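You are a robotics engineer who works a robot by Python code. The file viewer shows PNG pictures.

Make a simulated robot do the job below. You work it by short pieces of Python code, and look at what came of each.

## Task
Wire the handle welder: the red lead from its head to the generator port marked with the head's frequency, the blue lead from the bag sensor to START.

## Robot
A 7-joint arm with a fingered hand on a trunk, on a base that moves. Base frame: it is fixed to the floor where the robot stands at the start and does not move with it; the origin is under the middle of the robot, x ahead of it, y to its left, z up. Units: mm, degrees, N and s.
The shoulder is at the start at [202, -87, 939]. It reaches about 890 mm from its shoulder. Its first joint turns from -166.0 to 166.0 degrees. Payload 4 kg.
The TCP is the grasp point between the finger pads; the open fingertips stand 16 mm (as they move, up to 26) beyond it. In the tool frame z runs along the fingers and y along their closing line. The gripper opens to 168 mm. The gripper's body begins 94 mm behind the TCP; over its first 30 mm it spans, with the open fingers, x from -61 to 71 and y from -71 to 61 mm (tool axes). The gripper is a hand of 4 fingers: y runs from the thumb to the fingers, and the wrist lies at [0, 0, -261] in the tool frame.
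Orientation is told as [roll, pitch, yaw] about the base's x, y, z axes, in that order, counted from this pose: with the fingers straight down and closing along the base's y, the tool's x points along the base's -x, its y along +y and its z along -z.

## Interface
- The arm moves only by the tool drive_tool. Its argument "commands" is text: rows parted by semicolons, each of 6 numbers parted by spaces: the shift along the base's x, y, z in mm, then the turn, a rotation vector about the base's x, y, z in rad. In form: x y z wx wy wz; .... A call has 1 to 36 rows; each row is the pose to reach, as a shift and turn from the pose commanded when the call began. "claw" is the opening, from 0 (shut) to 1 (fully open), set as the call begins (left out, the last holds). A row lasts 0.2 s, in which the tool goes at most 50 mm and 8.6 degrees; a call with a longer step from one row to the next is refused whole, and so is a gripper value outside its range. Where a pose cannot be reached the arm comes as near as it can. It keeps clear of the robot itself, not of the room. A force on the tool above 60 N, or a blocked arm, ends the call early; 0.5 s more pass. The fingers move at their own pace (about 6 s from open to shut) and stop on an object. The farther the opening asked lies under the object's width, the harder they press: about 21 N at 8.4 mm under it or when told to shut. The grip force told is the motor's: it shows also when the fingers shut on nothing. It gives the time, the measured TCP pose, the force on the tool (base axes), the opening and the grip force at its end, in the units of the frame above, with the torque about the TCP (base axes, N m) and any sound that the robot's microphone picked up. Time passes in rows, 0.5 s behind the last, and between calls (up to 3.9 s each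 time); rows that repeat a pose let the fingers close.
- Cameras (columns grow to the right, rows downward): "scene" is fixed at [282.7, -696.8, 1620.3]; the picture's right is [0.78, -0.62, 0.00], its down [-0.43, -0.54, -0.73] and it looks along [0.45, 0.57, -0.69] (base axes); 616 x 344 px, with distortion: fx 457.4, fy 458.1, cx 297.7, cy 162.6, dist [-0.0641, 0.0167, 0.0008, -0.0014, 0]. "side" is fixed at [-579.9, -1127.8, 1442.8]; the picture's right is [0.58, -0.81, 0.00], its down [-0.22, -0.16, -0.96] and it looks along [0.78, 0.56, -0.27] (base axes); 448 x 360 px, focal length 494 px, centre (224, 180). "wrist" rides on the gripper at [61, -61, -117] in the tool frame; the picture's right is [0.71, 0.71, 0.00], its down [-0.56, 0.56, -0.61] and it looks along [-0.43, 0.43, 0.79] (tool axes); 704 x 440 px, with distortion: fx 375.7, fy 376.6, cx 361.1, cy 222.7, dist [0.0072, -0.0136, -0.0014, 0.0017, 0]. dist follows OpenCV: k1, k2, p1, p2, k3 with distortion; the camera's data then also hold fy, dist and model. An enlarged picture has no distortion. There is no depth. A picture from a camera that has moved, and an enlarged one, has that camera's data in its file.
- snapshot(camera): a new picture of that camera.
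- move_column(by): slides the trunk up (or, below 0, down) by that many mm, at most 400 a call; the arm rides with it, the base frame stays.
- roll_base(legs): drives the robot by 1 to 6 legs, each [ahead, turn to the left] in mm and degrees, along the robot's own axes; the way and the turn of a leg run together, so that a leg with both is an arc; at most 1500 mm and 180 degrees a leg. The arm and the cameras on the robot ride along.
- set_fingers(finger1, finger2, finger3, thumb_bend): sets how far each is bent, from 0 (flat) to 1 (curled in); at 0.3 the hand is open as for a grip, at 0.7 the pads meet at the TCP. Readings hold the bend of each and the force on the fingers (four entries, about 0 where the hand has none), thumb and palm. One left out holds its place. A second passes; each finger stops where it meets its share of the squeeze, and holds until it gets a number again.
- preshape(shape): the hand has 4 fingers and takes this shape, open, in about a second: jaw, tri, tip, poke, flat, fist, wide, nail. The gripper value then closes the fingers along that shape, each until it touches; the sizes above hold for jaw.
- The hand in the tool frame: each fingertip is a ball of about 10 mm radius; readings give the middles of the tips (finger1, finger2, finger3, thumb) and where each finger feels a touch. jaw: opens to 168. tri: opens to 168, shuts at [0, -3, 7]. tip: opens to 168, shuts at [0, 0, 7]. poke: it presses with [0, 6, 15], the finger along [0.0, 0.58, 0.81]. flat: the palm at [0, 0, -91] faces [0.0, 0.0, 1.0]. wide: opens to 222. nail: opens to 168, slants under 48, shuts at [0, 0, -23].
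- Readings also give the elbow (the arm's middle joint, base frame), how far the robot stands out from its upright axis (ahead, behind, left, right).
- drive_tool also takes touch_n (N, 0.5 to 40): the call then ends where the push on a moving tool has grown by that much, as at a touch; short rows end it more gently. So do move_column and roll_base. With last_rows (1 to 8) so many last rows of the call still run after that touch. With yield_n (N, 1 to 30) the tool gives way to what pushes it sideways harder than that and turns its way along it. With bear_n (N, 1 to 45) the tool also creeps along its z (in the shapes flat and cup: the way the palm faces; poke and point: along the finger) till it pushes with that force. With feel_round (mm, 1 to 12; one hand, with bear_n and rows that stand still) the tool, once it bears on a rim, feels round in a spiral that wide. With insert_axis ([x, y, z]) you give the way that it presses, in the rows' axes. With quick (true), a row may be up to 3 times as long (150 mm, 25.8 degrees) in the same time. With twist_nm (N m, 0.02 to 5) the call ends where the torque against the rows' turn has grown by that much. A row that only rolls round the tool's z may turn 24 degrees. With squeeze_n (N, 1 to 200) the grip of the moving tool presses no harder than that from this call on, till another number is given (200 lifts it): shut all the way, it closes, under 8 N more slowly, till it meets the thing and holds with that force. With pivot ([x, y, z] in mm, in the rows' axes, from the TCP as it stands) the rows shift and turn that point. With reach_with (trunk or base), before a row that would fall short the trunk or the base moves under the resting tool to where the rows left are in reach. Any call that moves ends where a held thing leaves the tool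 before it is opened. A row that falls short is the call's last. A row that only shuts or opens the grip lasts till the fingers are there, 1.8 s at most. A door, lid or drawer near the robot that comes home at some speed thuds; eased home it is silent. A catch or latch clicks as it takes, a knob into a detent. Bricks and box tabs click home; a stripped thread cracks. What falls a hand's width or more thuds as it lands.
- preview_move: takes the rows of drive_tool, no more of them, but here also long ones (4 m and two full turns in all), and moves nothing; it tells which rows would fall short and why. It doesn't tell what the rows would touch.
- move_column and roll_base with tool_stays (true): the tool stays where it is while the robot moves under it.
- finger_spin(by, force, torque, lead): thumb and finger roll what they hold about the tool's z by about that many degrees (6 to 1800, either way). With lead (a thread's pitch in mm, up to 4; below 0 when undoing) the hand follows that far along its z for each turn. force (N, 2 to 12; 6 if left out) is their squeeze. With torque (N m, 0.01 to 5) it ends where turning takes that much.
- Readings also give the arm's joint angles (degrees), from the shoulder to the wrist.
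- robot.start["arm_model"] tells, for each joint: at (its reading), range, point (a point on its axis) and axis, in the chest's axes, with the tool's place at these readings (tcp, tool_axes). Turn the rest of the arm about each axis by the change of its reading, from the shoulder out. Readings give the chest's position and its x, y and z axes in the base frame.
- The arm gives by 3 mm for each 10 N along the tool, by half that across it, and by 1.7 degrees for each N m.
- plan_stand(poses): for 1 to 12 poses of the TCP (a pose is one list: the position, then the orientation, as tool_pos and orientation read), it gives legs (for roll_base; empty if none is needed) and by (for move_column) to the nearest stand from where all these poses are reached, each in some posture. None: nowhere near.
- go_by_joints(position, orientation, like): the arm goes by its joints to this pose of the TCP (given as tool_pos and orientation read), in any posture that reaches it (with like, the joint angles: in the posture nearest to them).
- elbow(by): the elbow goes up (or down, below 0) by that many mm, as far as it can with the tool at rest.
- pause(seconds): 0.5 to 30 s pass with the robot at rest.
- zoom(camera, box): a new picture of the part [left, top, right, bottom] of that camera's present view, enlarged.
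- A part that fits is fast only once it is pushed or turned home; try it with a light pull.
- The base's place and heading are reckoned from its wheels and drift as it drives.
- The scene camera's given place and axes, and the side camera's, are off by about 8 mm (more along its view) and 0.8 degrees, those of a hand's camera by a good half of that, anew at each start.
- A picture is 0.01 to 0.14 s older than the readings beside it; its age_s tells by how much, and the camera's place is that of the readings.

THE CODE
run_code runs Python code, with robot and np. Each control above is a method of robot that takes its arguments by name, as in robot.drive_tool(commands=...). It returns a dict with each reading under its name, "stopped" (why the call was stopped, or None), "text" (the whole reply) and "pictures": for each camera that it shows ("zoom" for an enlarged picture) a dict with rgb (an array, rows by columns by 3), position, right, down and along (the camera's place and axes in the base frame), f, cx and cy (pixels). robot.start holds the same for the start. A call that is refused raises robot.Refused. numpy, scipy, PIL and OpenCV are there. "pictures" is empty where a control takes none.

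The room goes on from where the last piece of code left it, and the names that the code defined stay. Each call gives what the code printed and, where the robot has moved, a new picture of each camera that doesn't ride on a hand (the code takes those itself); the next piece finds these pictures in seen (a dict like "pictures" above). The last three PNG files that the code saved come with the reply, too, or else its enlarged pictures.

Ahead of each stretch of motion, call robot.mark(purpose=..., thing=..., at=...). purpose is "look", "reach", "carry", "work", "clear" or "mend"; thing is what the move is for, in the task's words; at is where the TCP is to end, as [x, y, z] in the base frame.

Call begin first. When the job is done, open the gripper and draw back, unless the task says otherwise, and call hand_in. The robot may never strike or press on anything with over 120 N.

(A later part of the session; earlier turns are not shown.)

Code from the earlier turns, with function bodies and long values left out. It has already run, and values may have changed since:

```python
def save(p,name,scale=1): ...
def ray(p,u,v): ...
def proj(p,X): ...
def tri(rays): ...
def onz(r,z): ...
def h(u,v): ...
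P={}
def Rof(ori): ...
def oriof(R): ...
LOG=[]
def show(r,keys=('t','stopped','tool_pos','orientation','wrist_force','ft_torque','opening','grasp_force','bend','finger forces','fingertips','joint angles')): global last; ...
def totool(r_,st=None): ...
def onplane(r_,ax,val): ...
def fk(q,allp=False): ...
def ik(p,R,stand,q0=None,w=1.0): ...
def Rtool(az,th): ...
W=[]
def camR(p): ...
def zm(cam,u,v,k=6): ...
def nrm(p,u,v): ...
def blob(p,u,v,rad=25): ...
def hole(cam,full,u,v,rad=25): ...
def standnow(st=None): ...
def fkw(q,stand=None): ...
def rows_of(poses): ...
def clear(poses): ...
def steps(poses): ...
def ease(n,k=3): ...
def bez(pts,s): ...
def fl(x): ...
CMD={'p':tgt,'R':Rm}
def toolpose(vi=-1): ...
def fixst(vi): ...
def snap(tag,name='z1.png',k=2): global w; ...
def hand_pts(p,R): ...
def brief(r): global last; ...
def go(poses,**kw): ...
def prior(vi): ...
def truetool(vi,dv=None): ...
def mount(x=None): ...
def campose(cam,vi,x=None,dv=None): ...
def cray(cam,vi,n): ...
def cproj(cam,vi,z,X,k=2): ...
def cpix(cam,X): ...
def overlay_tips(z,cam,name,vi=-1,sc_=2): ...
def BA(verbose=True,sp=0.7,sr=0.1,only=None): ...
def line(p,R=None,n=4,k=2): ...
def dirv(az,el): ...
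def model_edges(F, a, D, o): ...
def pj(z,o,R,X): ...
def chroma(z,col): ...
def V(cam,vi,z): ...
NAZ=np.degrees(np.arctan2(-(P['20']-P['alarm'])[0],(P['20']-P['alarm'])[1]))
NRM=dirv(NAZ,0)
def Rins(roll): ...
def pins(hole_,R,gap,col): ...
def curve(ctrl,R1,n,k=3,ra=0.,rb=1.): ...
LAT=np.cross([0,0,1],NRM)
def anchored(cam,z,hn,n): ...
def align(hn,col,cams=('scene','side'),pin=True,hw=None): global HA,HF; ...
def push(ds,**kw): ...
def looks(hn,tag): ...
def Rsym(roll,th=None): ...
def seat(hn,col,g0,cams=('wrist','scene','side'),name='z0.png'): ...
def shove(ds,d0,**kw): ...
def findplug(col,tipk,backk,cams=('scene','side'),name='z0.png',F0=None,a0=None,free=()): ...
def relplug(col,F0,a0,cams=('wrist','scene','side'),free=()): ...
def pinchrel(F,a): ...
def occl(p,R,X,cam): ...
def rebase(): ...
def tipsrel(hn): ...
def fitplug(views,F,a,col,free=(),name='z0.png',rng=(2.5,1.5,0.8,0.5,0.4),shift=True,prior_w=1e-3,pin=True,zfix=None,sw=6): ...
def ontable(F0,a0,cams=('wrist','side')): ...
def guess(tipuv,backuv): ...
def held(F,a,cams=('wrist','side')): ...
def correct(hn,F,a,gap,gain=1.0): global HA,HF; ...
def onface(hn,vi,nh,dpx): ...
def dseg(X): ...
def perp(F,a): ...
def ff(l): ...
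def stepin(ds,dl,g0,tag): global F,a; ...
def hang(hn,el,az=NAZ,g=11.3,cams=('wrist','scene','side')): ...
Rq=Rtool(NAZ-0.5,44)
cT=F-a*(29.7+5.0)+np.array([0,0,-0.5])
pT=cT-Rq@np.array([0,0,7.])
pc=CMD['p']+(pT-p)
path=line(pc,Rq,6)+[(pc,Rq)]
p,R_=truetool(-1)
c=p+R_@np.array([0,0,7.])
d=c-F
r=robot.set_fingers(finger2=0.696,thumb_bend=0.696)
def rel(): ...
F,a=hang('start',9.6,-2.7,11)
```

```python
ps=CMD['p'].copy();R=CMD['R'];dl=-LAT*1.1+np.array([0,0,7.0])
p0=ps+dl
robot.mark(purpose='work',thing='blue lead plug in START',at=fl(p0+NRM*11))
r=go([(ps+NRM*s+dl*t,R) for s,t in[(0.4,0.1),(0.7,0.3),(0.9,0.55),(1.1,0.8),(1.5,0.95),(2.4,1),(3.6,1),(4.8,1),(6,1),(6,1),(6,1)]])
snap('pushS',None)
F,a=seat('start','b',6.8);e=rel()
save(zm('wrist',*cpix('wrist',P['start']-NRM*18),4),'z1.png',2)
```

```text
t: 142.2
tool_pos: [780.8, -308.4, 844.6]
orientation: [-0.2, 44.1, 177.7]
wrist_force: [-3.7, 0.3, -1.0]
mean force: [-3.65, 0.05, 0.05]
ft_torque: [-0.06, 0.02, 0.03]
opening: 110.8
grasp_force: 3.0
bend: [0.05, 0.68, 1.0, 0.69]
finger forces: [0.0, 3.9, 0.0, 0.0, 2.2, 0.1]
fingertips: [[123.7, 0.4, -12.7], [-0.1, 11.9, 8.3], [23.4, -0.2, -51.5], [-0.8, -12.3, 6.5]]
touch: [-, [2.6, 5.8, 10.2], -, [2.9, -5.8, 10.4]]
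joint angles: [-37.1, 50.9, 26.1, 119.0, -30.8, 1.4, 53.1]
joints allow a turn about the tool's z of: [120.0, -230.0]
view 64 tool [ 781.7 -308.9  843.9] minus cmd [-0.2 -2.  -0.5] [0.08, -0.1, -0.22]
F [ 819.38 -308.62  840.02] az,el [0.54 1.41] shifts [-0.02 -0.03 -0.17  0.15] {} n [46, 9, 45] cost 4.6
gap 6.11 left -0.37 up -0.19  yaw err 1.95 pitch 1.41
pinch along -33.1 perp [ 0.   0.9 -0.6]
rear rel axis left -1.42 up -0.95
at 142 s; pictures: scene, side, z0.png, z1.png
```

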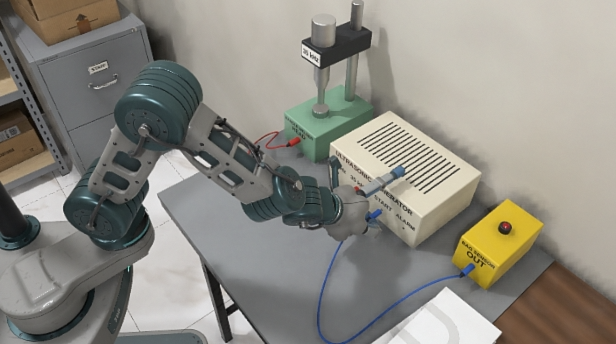

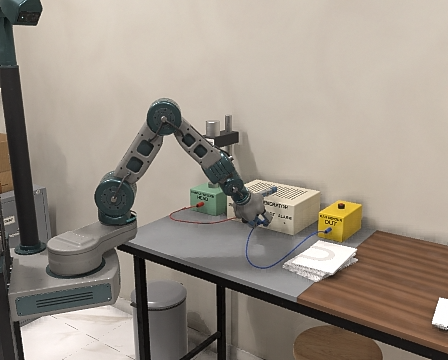

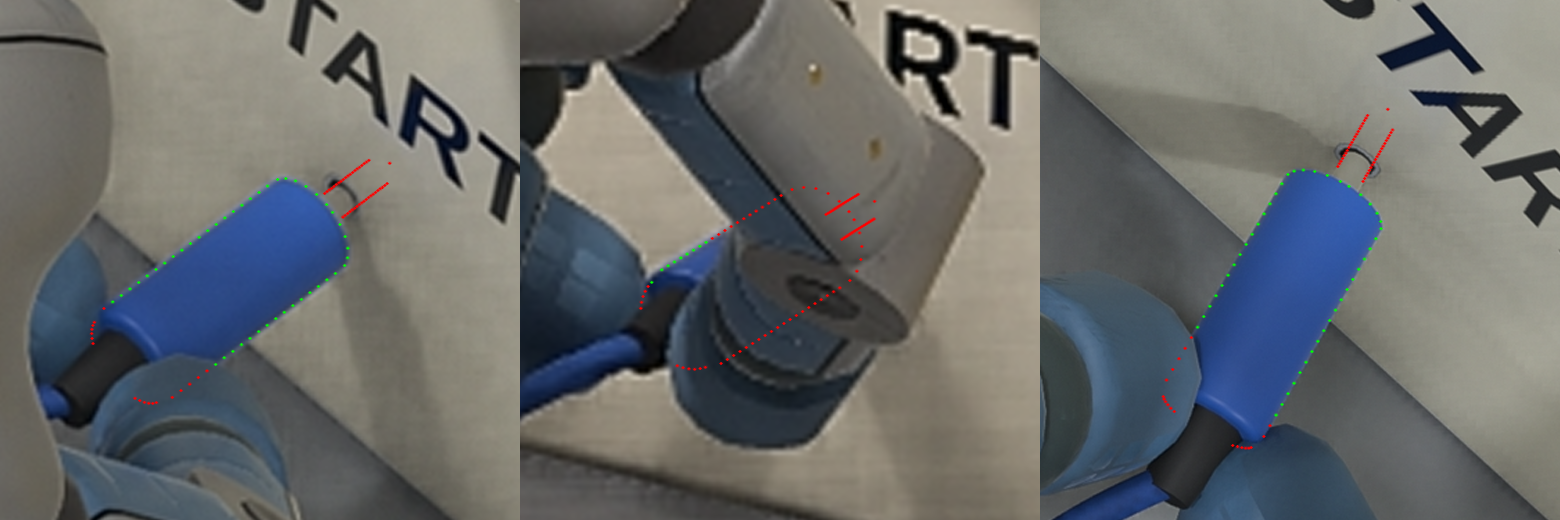

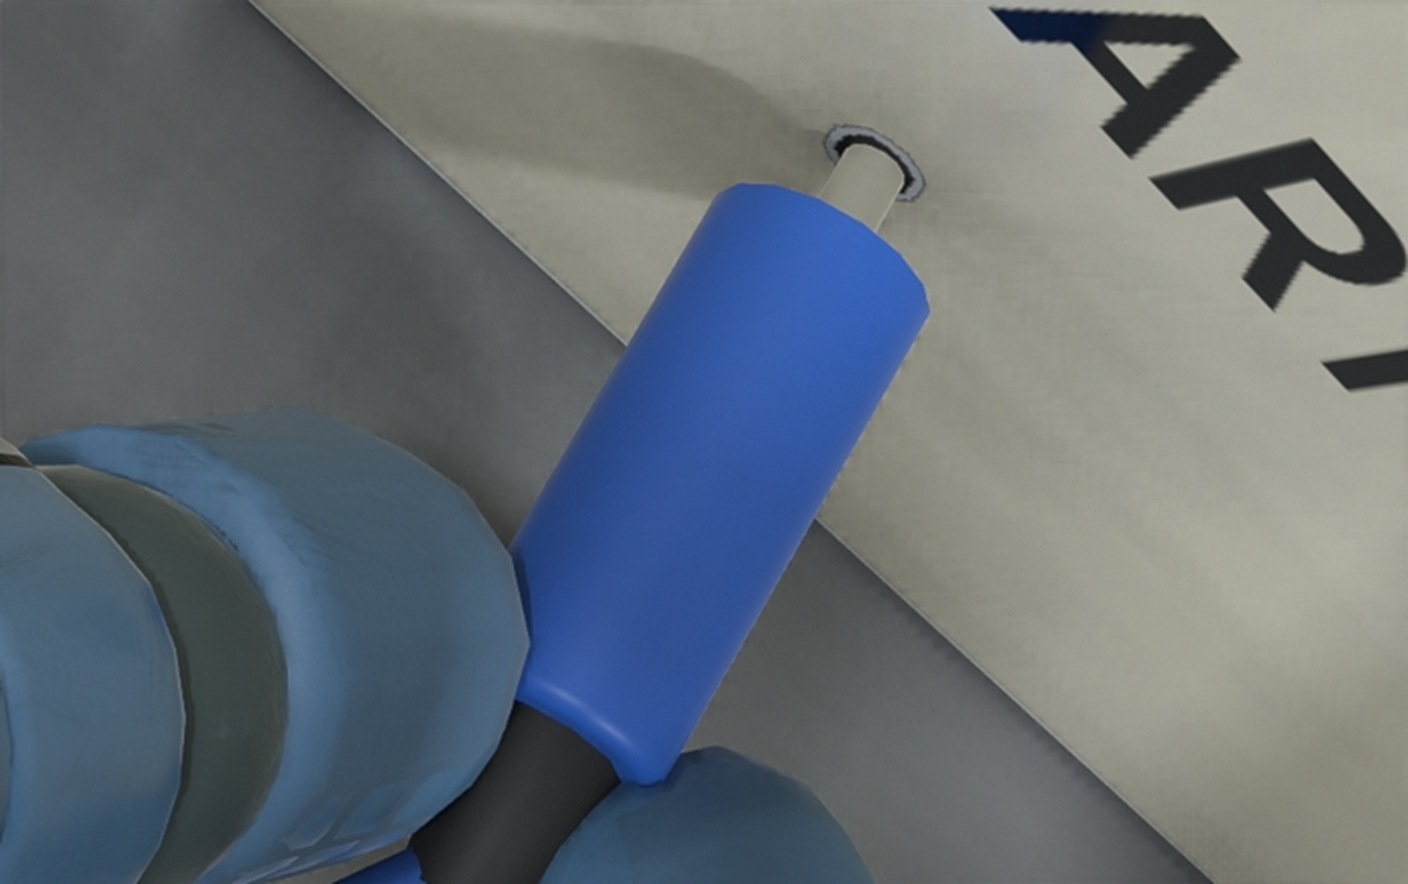

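```python
ps=CMD['p'].copy();dl=LAT*1.0+np.array([0,0,0.1])
robot.mark(purpose='work',thing='blue lead plug in START',at=fl(ps+dl+NRM*10.5))
r=go([(ps+NRM*s+dl*t,R) for s,t in[(0.8,0.3),(2.2,0.6),(3.7,0.9),(5.2,1),(6.7,1),(8.2,1),(9.5,1),(10.5,1),(10.5,1),(10.5,1)]])
snap('pushS2',None)
F,a=seat('start','b',0.6);e=rel()
save(zm('wrist',*cpix('wrist',P['start']-NRM*18),4),'z1.png',2)
```

```text
t: 144.7
tool_pos: [790.8, -307.8, 843.9]
orientation: [-0.2, 44.0, 177.8]
wrist_force: [-4.6, 0.4, 2.0]
mean force: [-4.18, 0.01, 1.33]
ft_torque: [0.0, 0.01, -0.02]
opening: 111.0
grasp_force: 4.5
bend: [0.05, 0.66, 1.0, 0.7]
finger forces: [0.0, 3.6, 0.1, 0.0, 4.9, 0.0]
fingertips: [[123.7, 0.4, -12.7], [-0.1, 14.9, 9.1], [23.4, -0.2, -51.5], [0.4, -11.8, 8.2]]
touch: [-, [0.1, 8.1, 9.4], -, [0.2, -5.5, 7.6]]
joint angles: [-37.4, 49.5, 27.2, 116.9, -29.9, 1.7, 54.7]
joints allow a turn about the tool's z of: [110.0, -230.0]
view 65 tool [ 792.2 -307.5  844.7] minus cmd [-0.2 -1.4  0.2] [0.13, 0.04, -0.13]
F [ 821.16 -308.76  840.47] az,el [-0.92  2.17] shifts [-0.1  -0.2  -0.02 -0.18] {} n [38, 16, 29] cost 6.7
gap 4.33 left -0.47 up 0.27  yaw err 0.49 pitch 2.17
pinch along -23.4 perp [ 0.  -0.5 -1.4]
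rear rel axis left -0.73 up -0.91
at 145 s; pictures: scene, side, z0.png, z1.png
```

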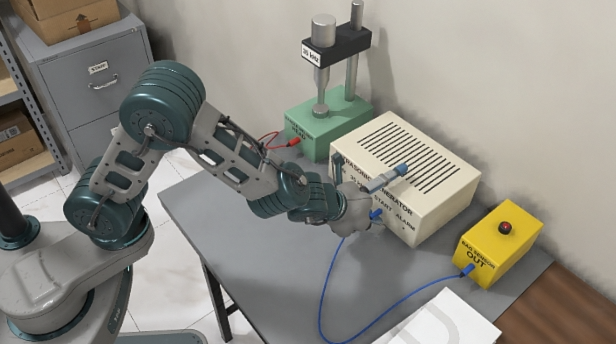

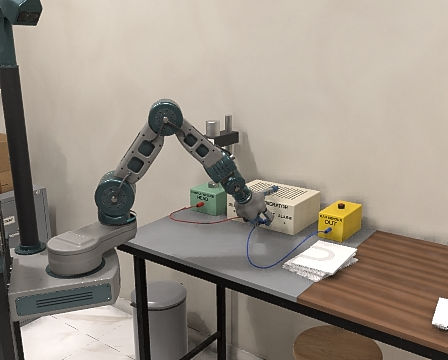

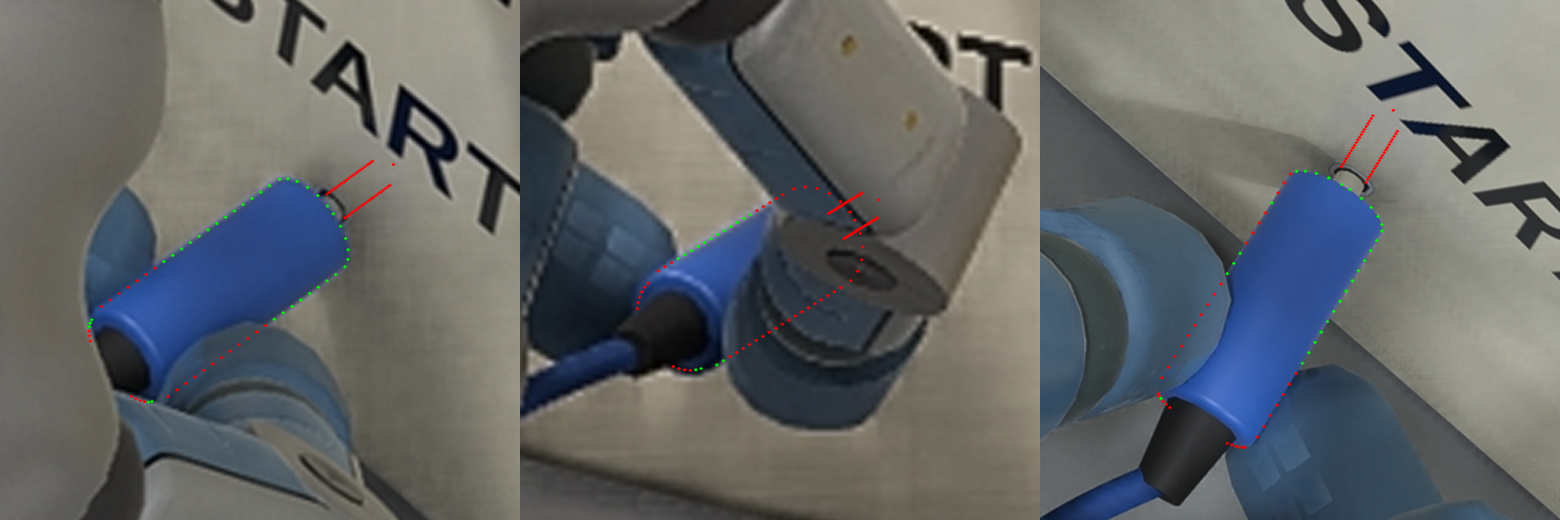

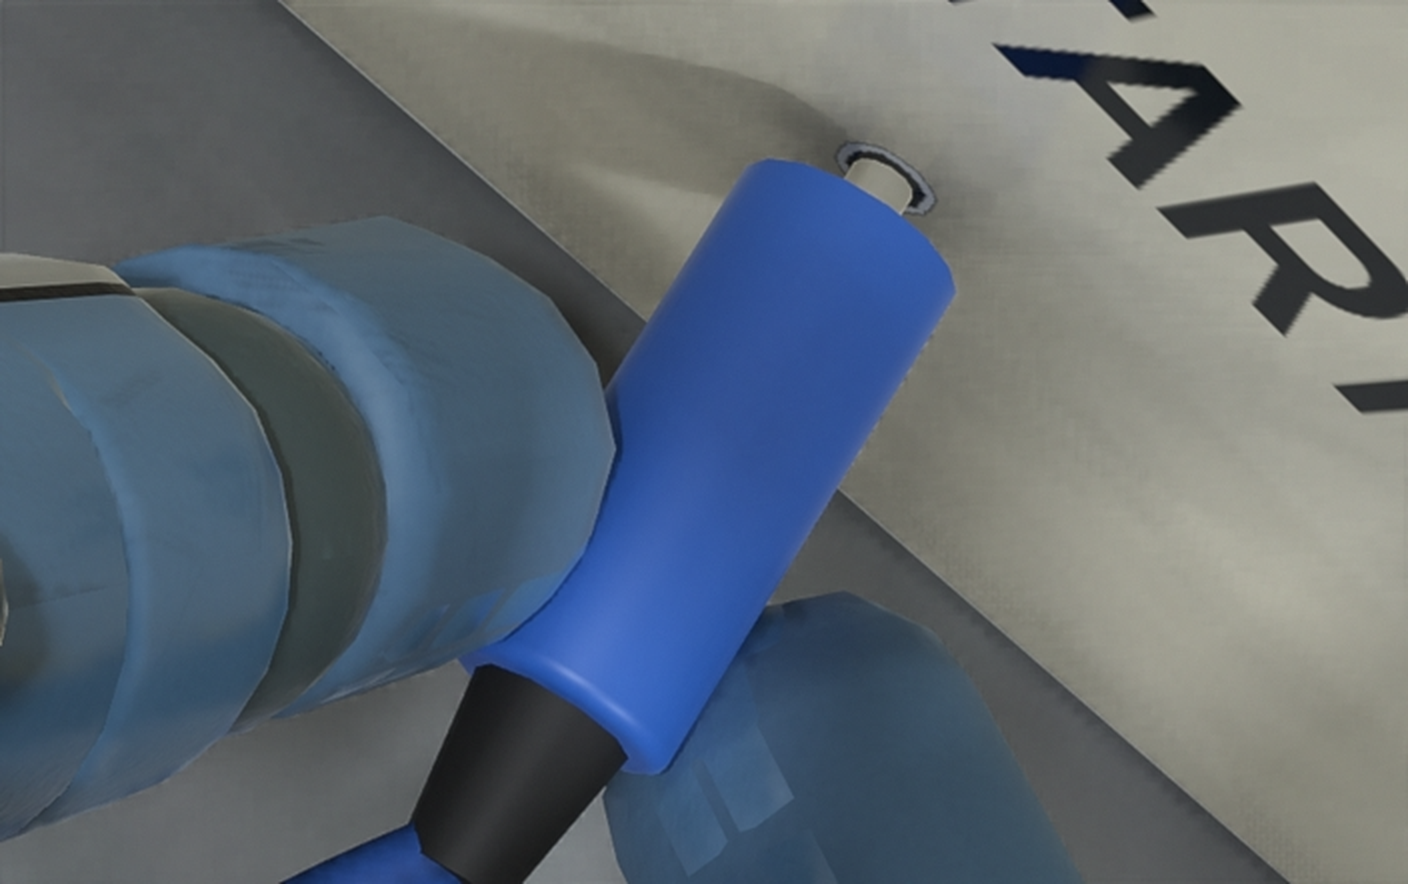

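```python
for l in LOG:
    if 103<l['t']<116: print(l['t'],l['tool_pos'],l['wrist_force'],ff(l),l['bend'],l['fingertips'][1],l['fingertips'][3],str(l.get('touch')).replace('None, ',''))
print([(i,w_['tag']) for i,w_ in enumerate(W)][40:])
print(CMD['p'],truetool(-1)[0])
```

```text
103.1 [832.8, -525.7, 845.5] [-5.0, 0.1, -0.7] [0.0, 4.3, 0.0, 0.1, 4.7, 0.1] [0.05, 0.68, 1.0, 0.68] [-0.6, 14.5, 6.9] [0.1, -13.0, 7.5] [[0.5, 6.2, 7.4], [-0.4, -4.9, 7.0]]
105.3 [807.7, -523.2, 844.9] [1.5, 0.6, -0.4] [0.0, 0.0, 0.1, 0.0, 0.0, 0.0] [0.05, 0.66, 1.0, 0.66] [-0.8, 17.6, 6.4] [-0.6, -17.5, 6.7] None
106.6 [807.5, -523.4, 845.0] [0.3, -1.4, 0.0] [0.0, 3.4, 0.0, 0.1, 1.0, 0.0] [0.05, 0.69, 1.0, 0.7] [0.3, 10.1, 8.5] [-0.1, -11.3, 7.7] [[-0.1, 2.3, 10.5], [-0.1, -2.8, 9.6]]
108.9 [818.1, -524.9, 847.2] [-19.4, 5.2, 1.2] [0.1, 11.6, 0.0, 0.0, 15.5, 0.0] [0.05, 0.68, 1.0, 0.7] [0.1, 12.3, 7.0] [-0.6, -7.7, 6.7] [[1.7, 7.8, 11.3], [1.4, -3.5, 9.6]]
110.7 [816.8, -522.7, 847.0] [-5.6, -0.3, 0.0] [0.0, 6.7, 0.0, 0.0, 3.7, 0.1] [0.05, 0.69, 1.0, 0.7] [0.1, 11.7, 7.9] [-0.2, -11.0, 7.1] [[1.5, 8.0, 12.3], [2.3, -4.8, 11.1]]
112.8 [818.0, -523.8, 847.7] [-16.1, -0.9, 3.0] [0.0, 10.5, 0.1, 0.0, 9.1, 0.1] [0.05, 0.69, 1.0, 0.7] [0.0, 10.1, 7.4] [0.5, -12.8, 9.0] [[2.2, 6.0, 12.1], [1.7, -6.9, 11.8]]
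114.0 [822.6, -524.1, 848.3] [-12.8, -1.1, 1.7] [0.0, 9.2, 0.0, 0.0, 7.1, 0.0] [0.05, 0.7, 1.0, 0.7] [0.0, 10.1, 7.4] [0.5, -12.8, 9.0] [[1.0, 4.9, 11.6], [1.7, -6.4, 13.3]]
115.1 [820.6, -521.6, 847.8] [0.2, -1.6, 0.5] [0.0, 4.5, 0.1, 0.0, 1.5, 0.0] [0.05, 0.68, 1.0, 0.69] [-0.1, 14.1, 7.0] [-0.6, -7.1, 3.5] [[1.9, 8.6, 12.4], [-2.2, 0.3, 6.7]]
[(40, 'opened out'), (41, 'regrip out'), (42, 'regrip closed'), (43, 'levelled'), (44, 'in out2'), (45, 'behind out'), (46, 'pushed out'), (47, 'state'), (48, 'relief'), (49, 'push2'), (50, 'push3'), (51, 'overB2'), (52, 'atB2'), (53, 'pinchB2'), (54, 'pinchB2b'), (55, 'liftB2'), (56, 'preS'), (57, 'mouthS'), (58, 'inS'), (59, 'inS2'), (60, 'hangS'), (61, 'hangS2'), (62, 'behindS'), (63, 'shS'), (64, 'pushS'), (65, 'pushS2')]
[ 792.4 -306.1  844.4] [ 791.8 -307.1  844.3]
at 145 s; pictures: none, as the robot has not moved
```

```python
pb=CMD['p']-NRM*15.8-LAT*0.3
robot.mark(purpose='mend',thing='blue lead plug in START',at=fl(pb))
r=robot.set_fingers(finger2=0.662,thumb_bend=0.662)
r=go(line(pb,R,4))
r=robot.set_fingers(finger2=0.701,thumb_bend=0.701);brief(r)
snap('shS2',None)
F,a=seat('start','b',4.3);e=rel();tipsrel('start')
save(zm('wrist',*cpix('wrist',P['start']-NRM*24),4),'z1.png',2)
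```

```text
t: 146.9
tool_pos: [777.2, -307.7, 844.4]
orientation: [-0.3, 44.2, 177.8]
wrist_force: [0.9, -0.3, 0.7]
ft_torque: [-0.01, -0.01, -0.02]
opening: 111.5
grasp_force: 0.0
bend: [0.05, 0.66, 1.0, 0.66]
finger forces: [0.0, 0.1, 0.1, 0.0, 0.1, 0.0]
fingertips: [[123.7, 0.4, -12.7], [-0.1, 17.9, 6.8], [23.4, -0.2, -51.5], [-0.1, -18.8, 6.2]]
joint angles: [-36.9, 51.1, 25.6, 120.1, -31.1, 1.1, 52.5]
joints allow a turn about the tool's z of: [120.0, -230.0]
t: 148.2
tool_pos: [775.4, -308.5, 844.1]
orientation: [-0.2, 44.0, 177.7]
wrist_force: [-2.7, 0.6, 0.0]
mean force: [-0.94, -0.25, 0.11]
ft_torque: [0.01, 0.0, 0.03]
opening: 110.9
grasp_force: 2.0
bend: [0.05, 0.69, 1.0, 0.7]
finger forces: [0.0, 3.5, 0.0, 0.0, 0.5, 0.1]
fingertips: [[123.7, 0.4, -12.7], [0.1, 10.0, 8.1], [23.4, -0.2, -51.5], [-0.1, -12.2, 8.9]]
touch: [-, [0.6, 3.1, 9.1], -, [0.8, -2.4, 9.6]]
joint angles: [-36.9, 51.2, 25.5, 120.1, -31.0, 1.2, 52.5]
view 66 tool [ 775.6 -307.6  843.3] minus cmd [-1.  -1.6 -1.1] [0.14, 0.04, -0.18]
F [ 821.38 -308.35  839.95] az,el [-0.98  1.71] shifts [ 0.01  0.01  0.3  -0.22] {} n [55, 2, 54] cost 6.5
gap 4.11 left -0.05 up -0.26  yaw err 0.43 pitch 1.71
pinch along -39.7 perp [ 0.   1.2 -0.9]
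rear rel axis left -0.28 up -1.19
tip 1 -44.0 -10.2 -2.0
tip 3 -43.4 11.9 -2.7
at 148 s; pictures: scene, side, z0.png, z1.png
```

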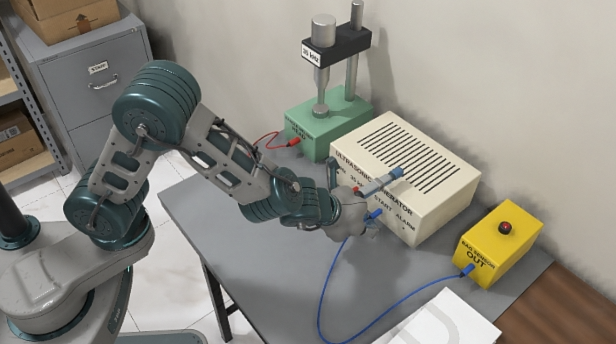

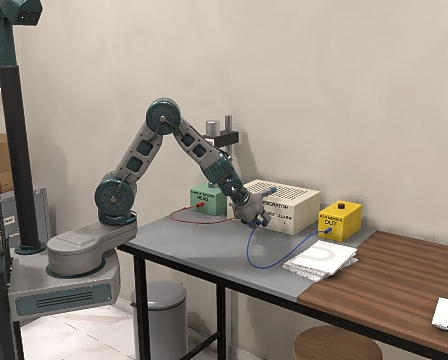

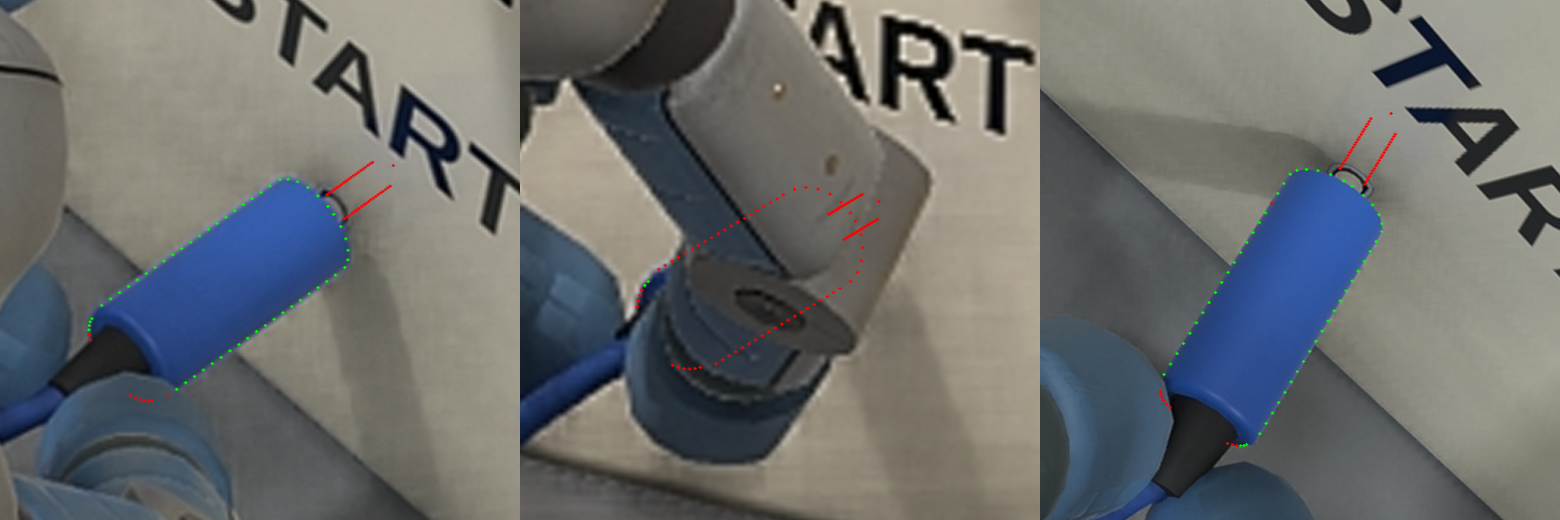

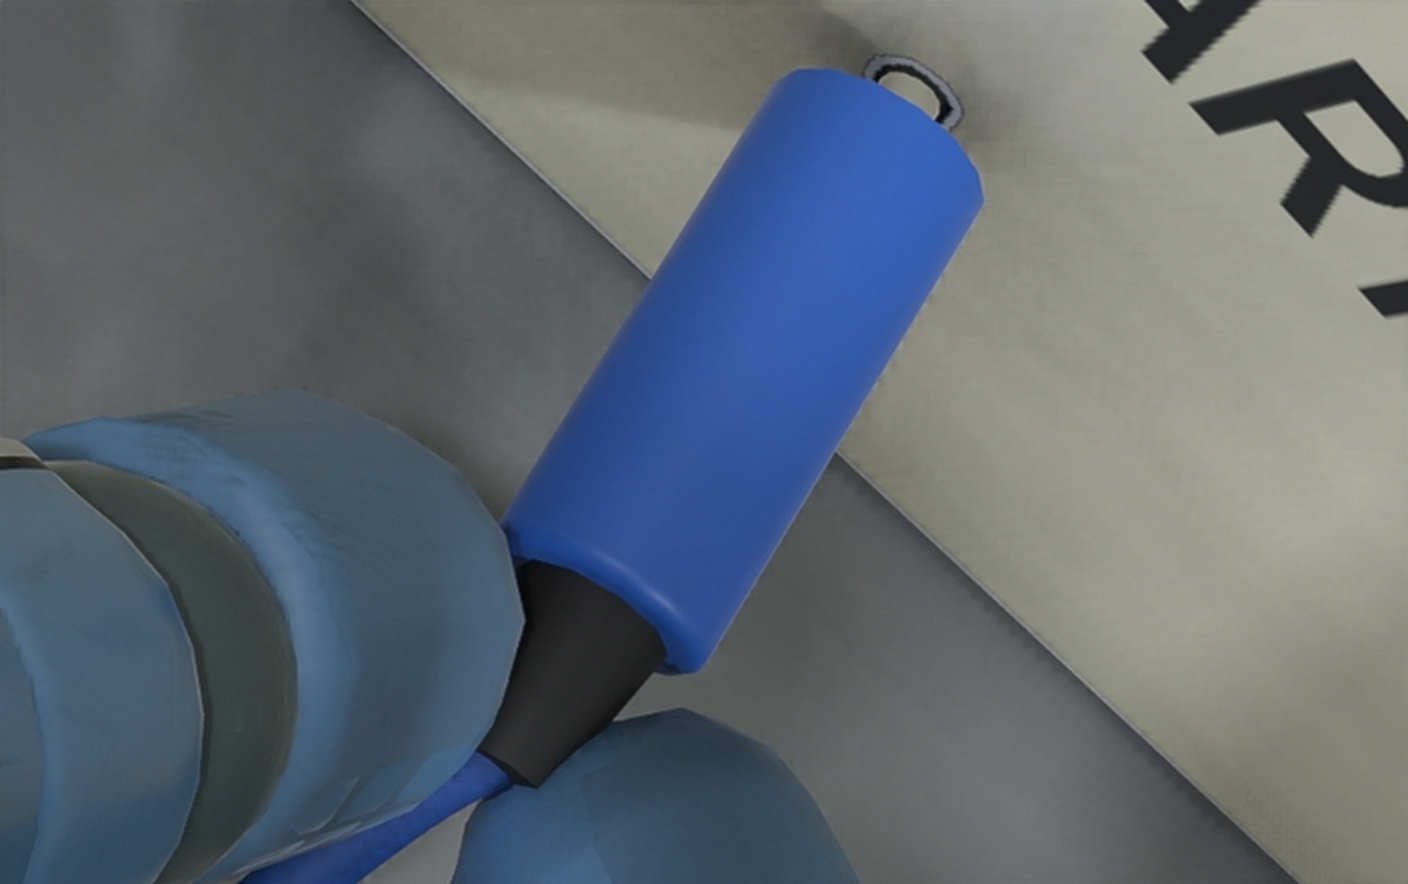

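```python
ps=CMD['p'].copy();dl=-LAT*0.2+np.array([0,0,1.0])
robot.mark(purpose='work',thing='blue lead plug in START',at=fl(ps+dl+NRM*15))
r=go([(ps+NRM*s+dl*t,R) for s,t in[(1,0.3),(2.8,0.6),(4.6,0.9),(6.3,1),(7.9,1),(9.3,1),(10.3,1),(10.3,1),(10.3,1)]])
snap('pushS3',None)
F,a=seat('start','b',3.0);e=rel();tipsrel('start')
save(zm('wrist',*cpix('wrist',P['start']-NRM*22),4),'z1.png',2)
```

```text
t: 150.6
tool_pos: [782.3, -308.1, 844.9]
orientation: [-0.3, 43.8, 177.7]
wrist_force: [-8.3, 0.1, 1.5]
mean force: [-8.47, -0.31, 0.46]
ft_torque: [0.0, 0.01, 0.02]
opening: 110.8
grasp_force: 8.2
bend: [0.05, 0.7, 1.0, 0.7]
finger forces: [0.0, 7.3, 0.0, 0.0, 9.4, 0.0]
fingertips: [[123.7, 0.4, -12.7], [0.6, 9.4, 7.3], [23.4, -0.2, -51.5], [-0.1, -12.2, 8.9]]
touch: [-, [2.7, 3.9, 10.2], -, [2.0, -7.0, 9.7]]
joint angles: [-37.0, 50.2, 26.3, 118.5, -30.3, 1.7, 53.8]
joints allow a turn about the tool's z of: [110.0, -230.0]
view 67 tool [ 784.5 -307.5  844.2] minus cmd [-2.4 -1.  -1.3] [0.23, 0.13, -0.21]
F [ 822.97 -307.92  839.67] az,el [-2.46  1.63] shifts [ 0.    0.01 -0.44  0.43] {} n [46, 3, 46] cost 14.7
gap 2.53 left 0.42 up -0.53  yaw err -1.05 pitch 1.63
pinch along -32.6 perp [0.  0.4 0.4]
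rear rel axis left 0.99 up -1.42
tip 1 -35.6 -9.4 -0.2
tip 3 -34.7 12.2 -1.8
at 151 s; pictures: scene, side, z0.png, z1.png
```

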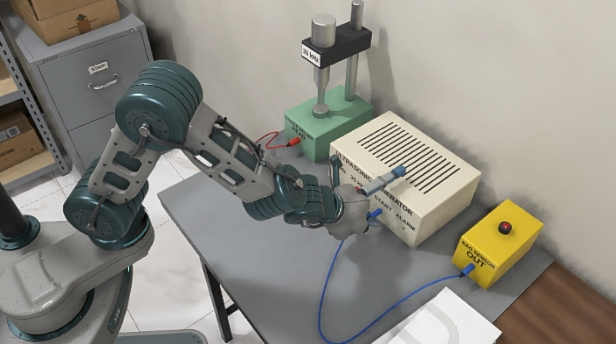

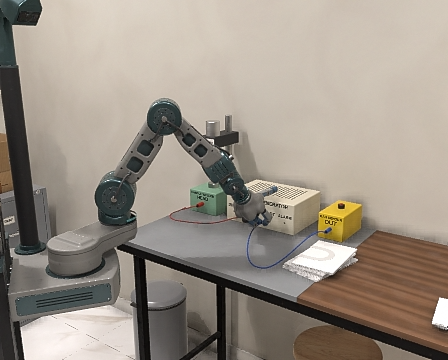

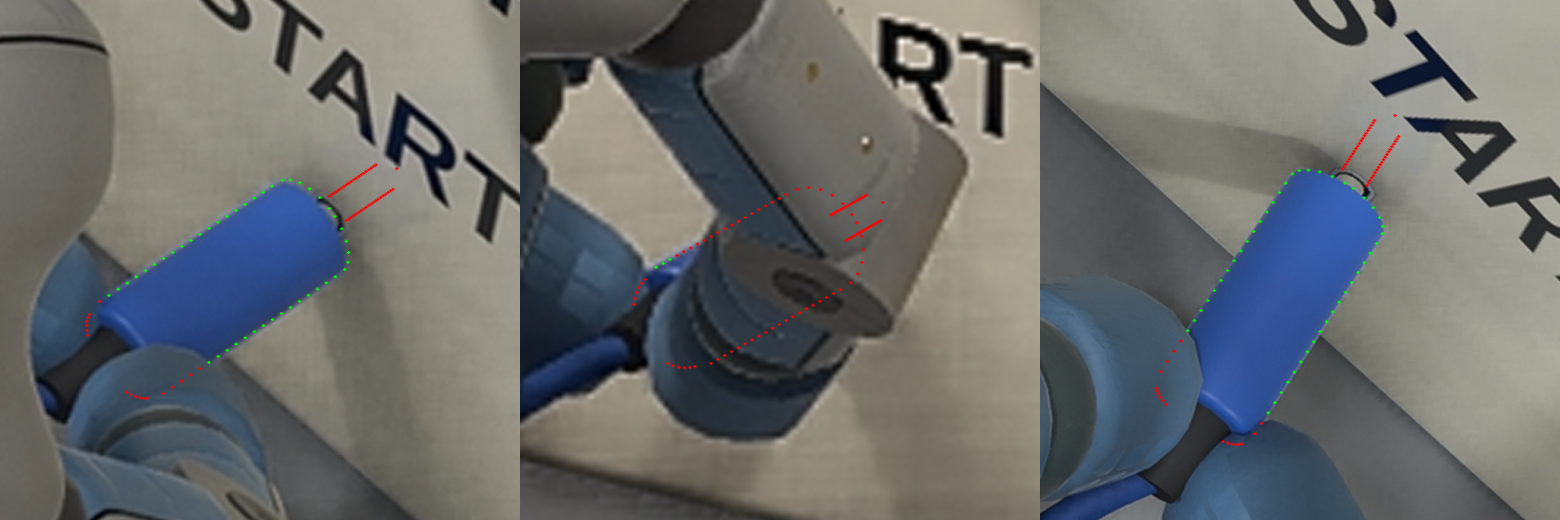

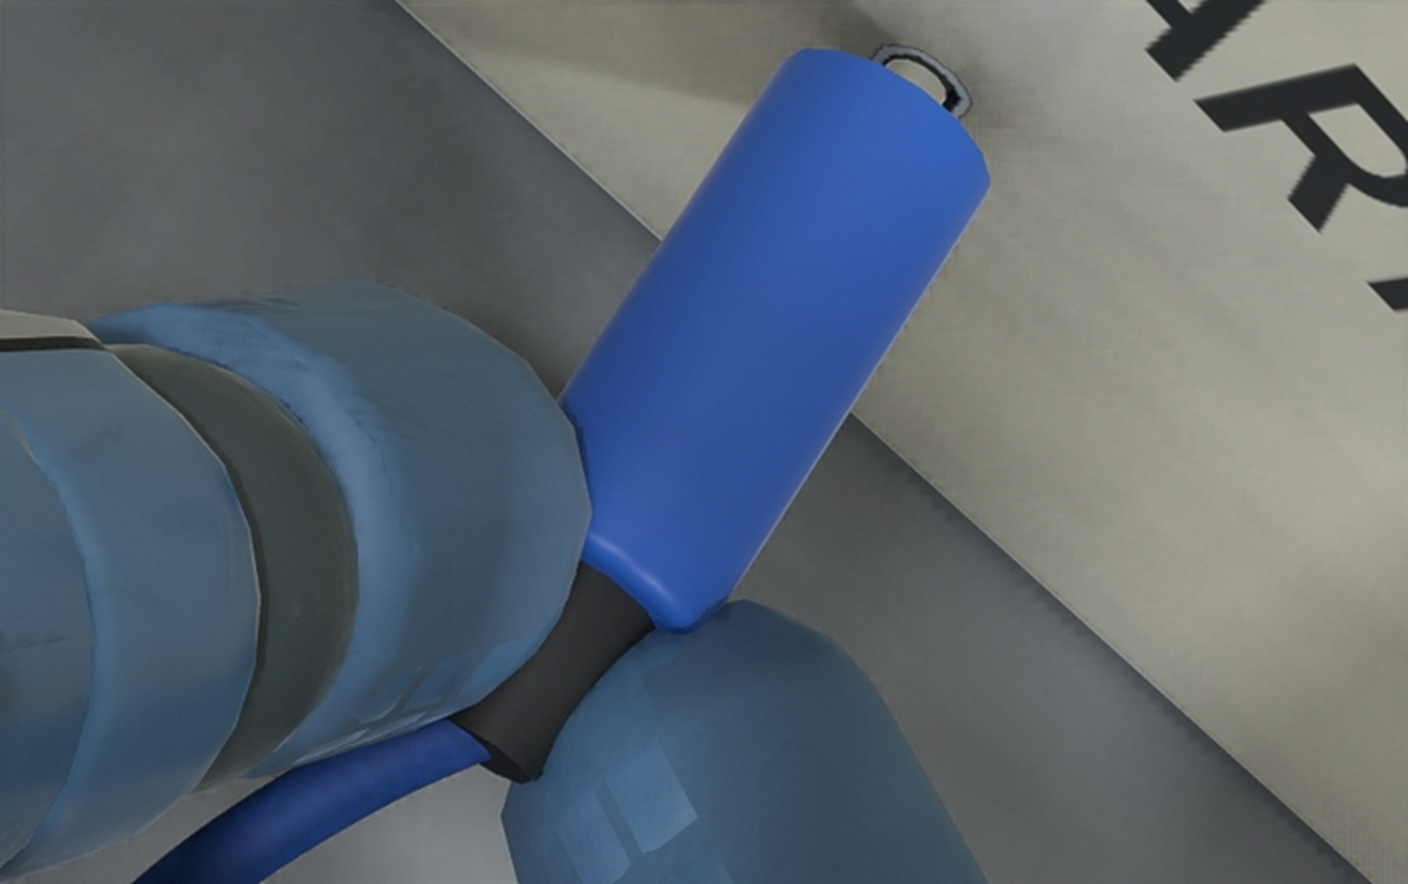

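```python
ps=CMD['p'].copy();dl=-LAT*0.6+np.array([0,0,0.4])
robot.mark(purpose='work',thing='blue lead plug in START',at=fl(ps+dl+NRM*5))
r=go([(ps+NRM*s+dl*t,R) for s,t in[(0.8,0.3),(2,0.6),(3.2,0.9),(4.3,1),(5,1),(5,1),(5,1)]])
snap('pushS4',None)
F,a=seat('start','b',0.4);e=rel();tipsrel('start')
save(zm('wrist',*cpix('wrist',P['start']-NRM*16),4),'z1.png',2)
```

```text
t: 152.1
tool_pos: [786.7, -308.5, 845.1]
orientation: [-0.5, 43.6, 177.6]
wrist_force: [-13.3, 1.8, 1.5]
mean force: [-13.2, 1.79, 1.25]
ft_torque: [0.02, 0.05, 0.01]
opening: 110.4
grasp_force: 11.0
bend: [0.05, 0.69, 1.0, 0.69]
finger forces: [0.1, 9.5, 0.0, 0.0, 11.7, 0.0]
fingertips: [[123.7, 0.4, -12.7], [0.3, 11.7, 7.4], [23.4, -0.2, -51.5], [-0.4, -10.6, 6.1]]
touch: [-, [2.0, 5.1, 9.5], -, [3.6, -5.1, 9.9]]
joint angles: [-36.9, 49.7, 26.7, 117.5, -30.1, 2.2, 54.4]
joints allow a turn about the tool's z of: [110.0, -230.0]
view 68 tool [ 786.6 -308.3  844.2] minus cmd [-5.2 -1.1 -1.6] [0.36, 0.31, -0.16]
F [ 824.2  -308.77  840.33] az,el [0.84 1.35] shifts [-0.04 -0.07 -0.46  0.25] {} n [44, 7, 44] cost 8.2
gap 1.28 left -0.40 up 0.12  yaw err 2.25 pitch 1.35
pinch along -32.9 perp [-0.   0.2  0.2]
rear rel axis left -1.62 up -0.61
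tip 1 -33.6 -12.7 -0.7
tip 3 -34.8 9.6 -0.2
at 152 s; pictures: scene, side, z0.png, z1.png
```

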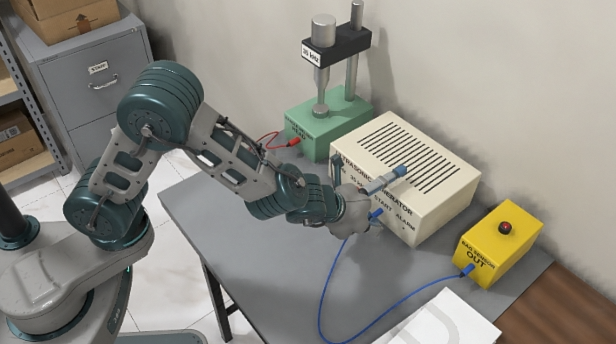

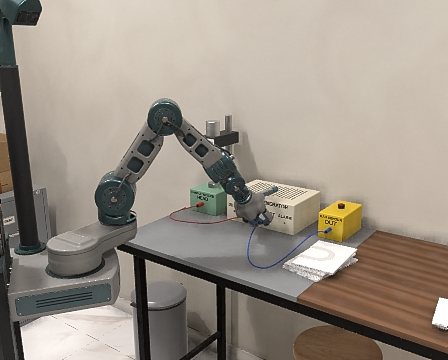

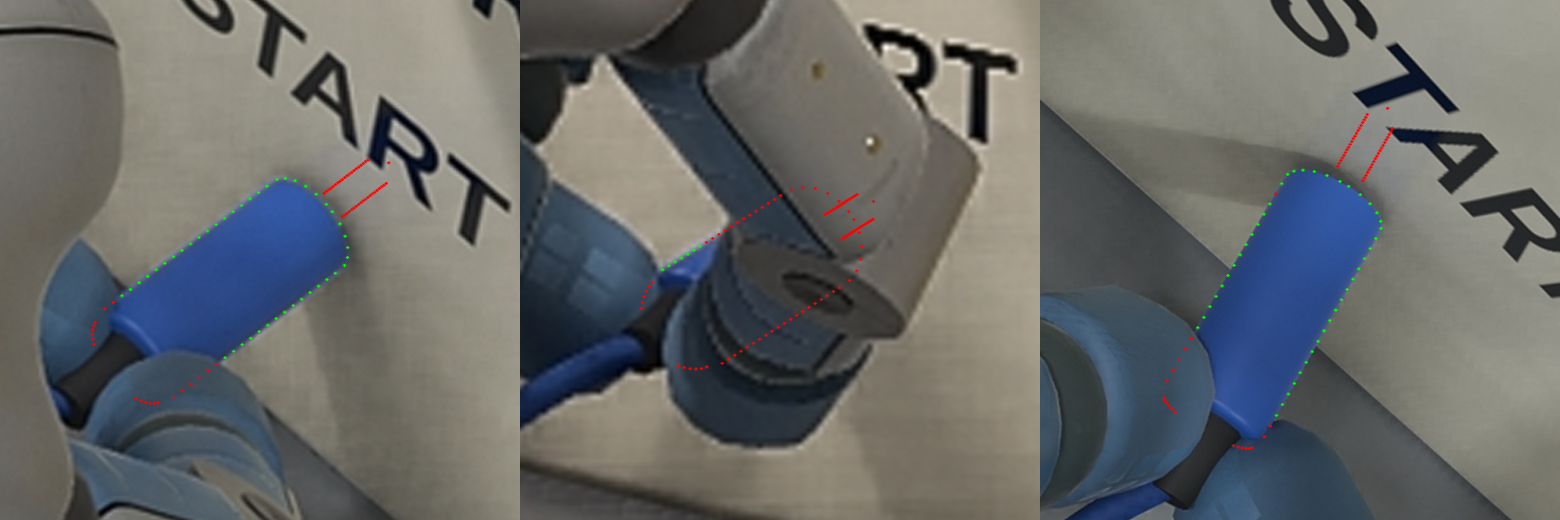

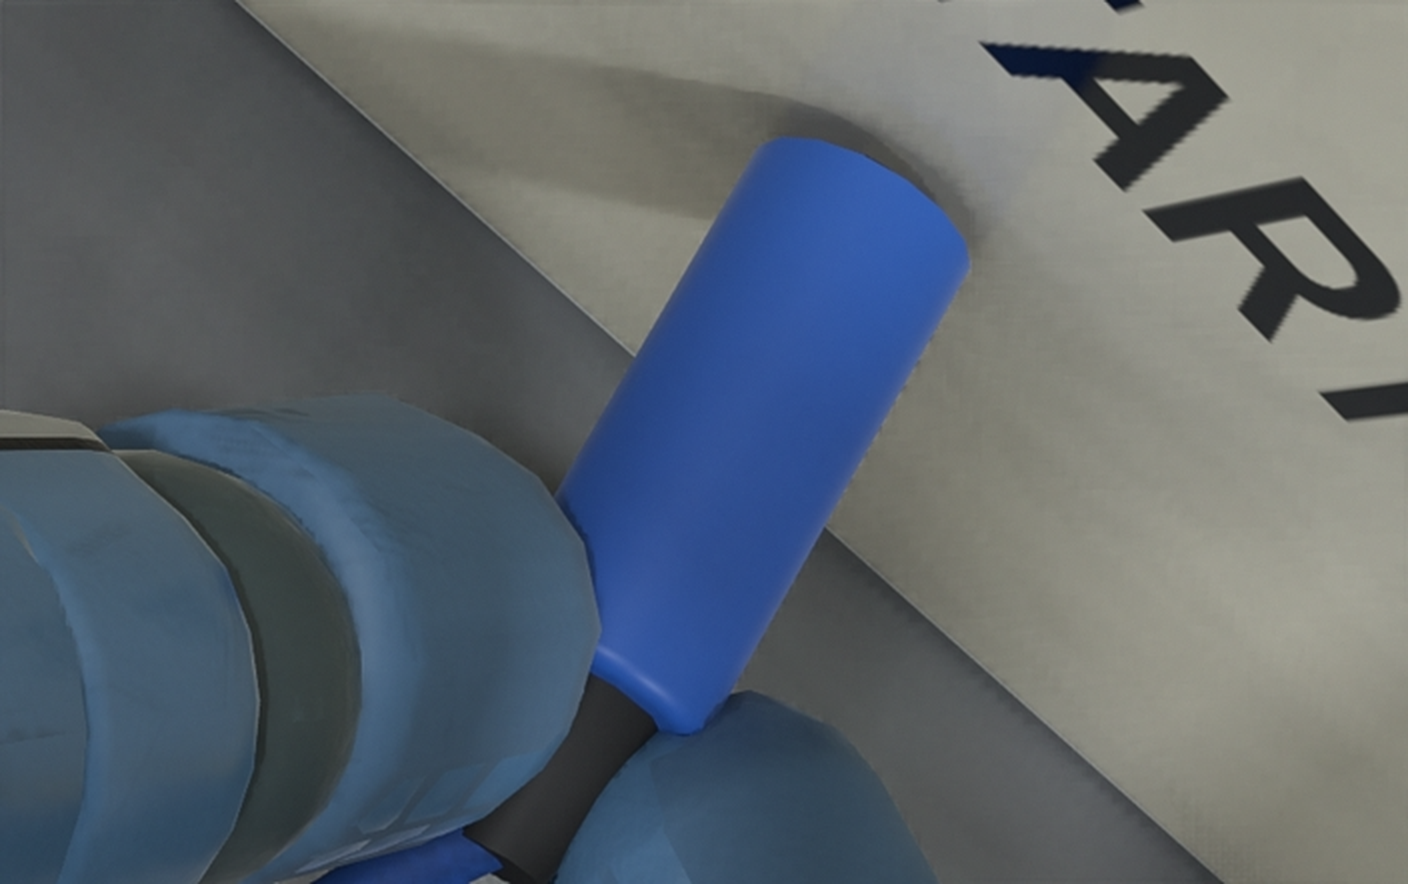

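```python
ps=CMD['p'].copy();dl=LAT*1.0+np.array([0,0,0.7])
robot.mark(purpose='work',thing='blue lead plug in START',at=fl(ps+dl+NRM*1.5))
r=go([(ps+NRM*s+dl*t,R) for s,t in[(0.3,0.35),(0.8,0.7),(1.5,1),(1.5,1),(1.5,1)]])
snap('pushS5',None)
F,a=seat('start','b',0.3);e=rel();tipsrel('start')
save(zm('wrist',*cpix('wrist',P['start']-NRM*16),4),'z1.png',2)
```

```text
t: 153.2
tool_pos: [787.3, -306.9, 844.7]
orientation: [-0.4, 43.6, 177.5]
wrist_force: [-14.4, 0.4, 1.3]
mean force: [-14.2, 0.82, 0.57]
ft_torque: [-0.01, 0.09, -0.03]
opening: 110.4
grasp_force: 10.5
bend: [0.05, 0.69, 1.0, 0.69]
finger forces: [0.1, 10.8, 0.0, 0.1, 10.7, 0.0]
fingertips: [[123.7, 0.4, -12.7], [-0.4, 11.9, 7.4], [23.4, -0.2, -51.5], [-0.4, -10.6, 6.1]]
touch: [-, [3.1, 6.5, 10.1], -, [3.0, -4.9, 10.4]]
joint angles: [-37.1, 49.5, 26.7, 117.3, -29.7, 2.2, 54.8]
joints allow a turn about the tool's z of: [110.0, -230.0]
heard: snap
view 69 tool [ 787.7 -307.   845.4] minus cmd [-5.7 -0.8 -1.1] [0.24, 0.43, -0.23]
F [ 825.92 -308.39  839.81] az,el [0.16 0.67] shifts [-0.   -0.01  0.04  0.02] {} n [44, 6, 43] cost 3.5
gap -0.42 left 0.02 up -0.40  yaw err 1.57 pitch 0.67
pinch along -34.1 perp [-0.   0.7  0.5]
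rear rel axis left -0.83 up -0.76
tip 1 -33.4 -11.4 -0.8
tip 3 -34.0 11.1 0.2
at 153 s; pictures: scene, side, z0.png, z1.png
```

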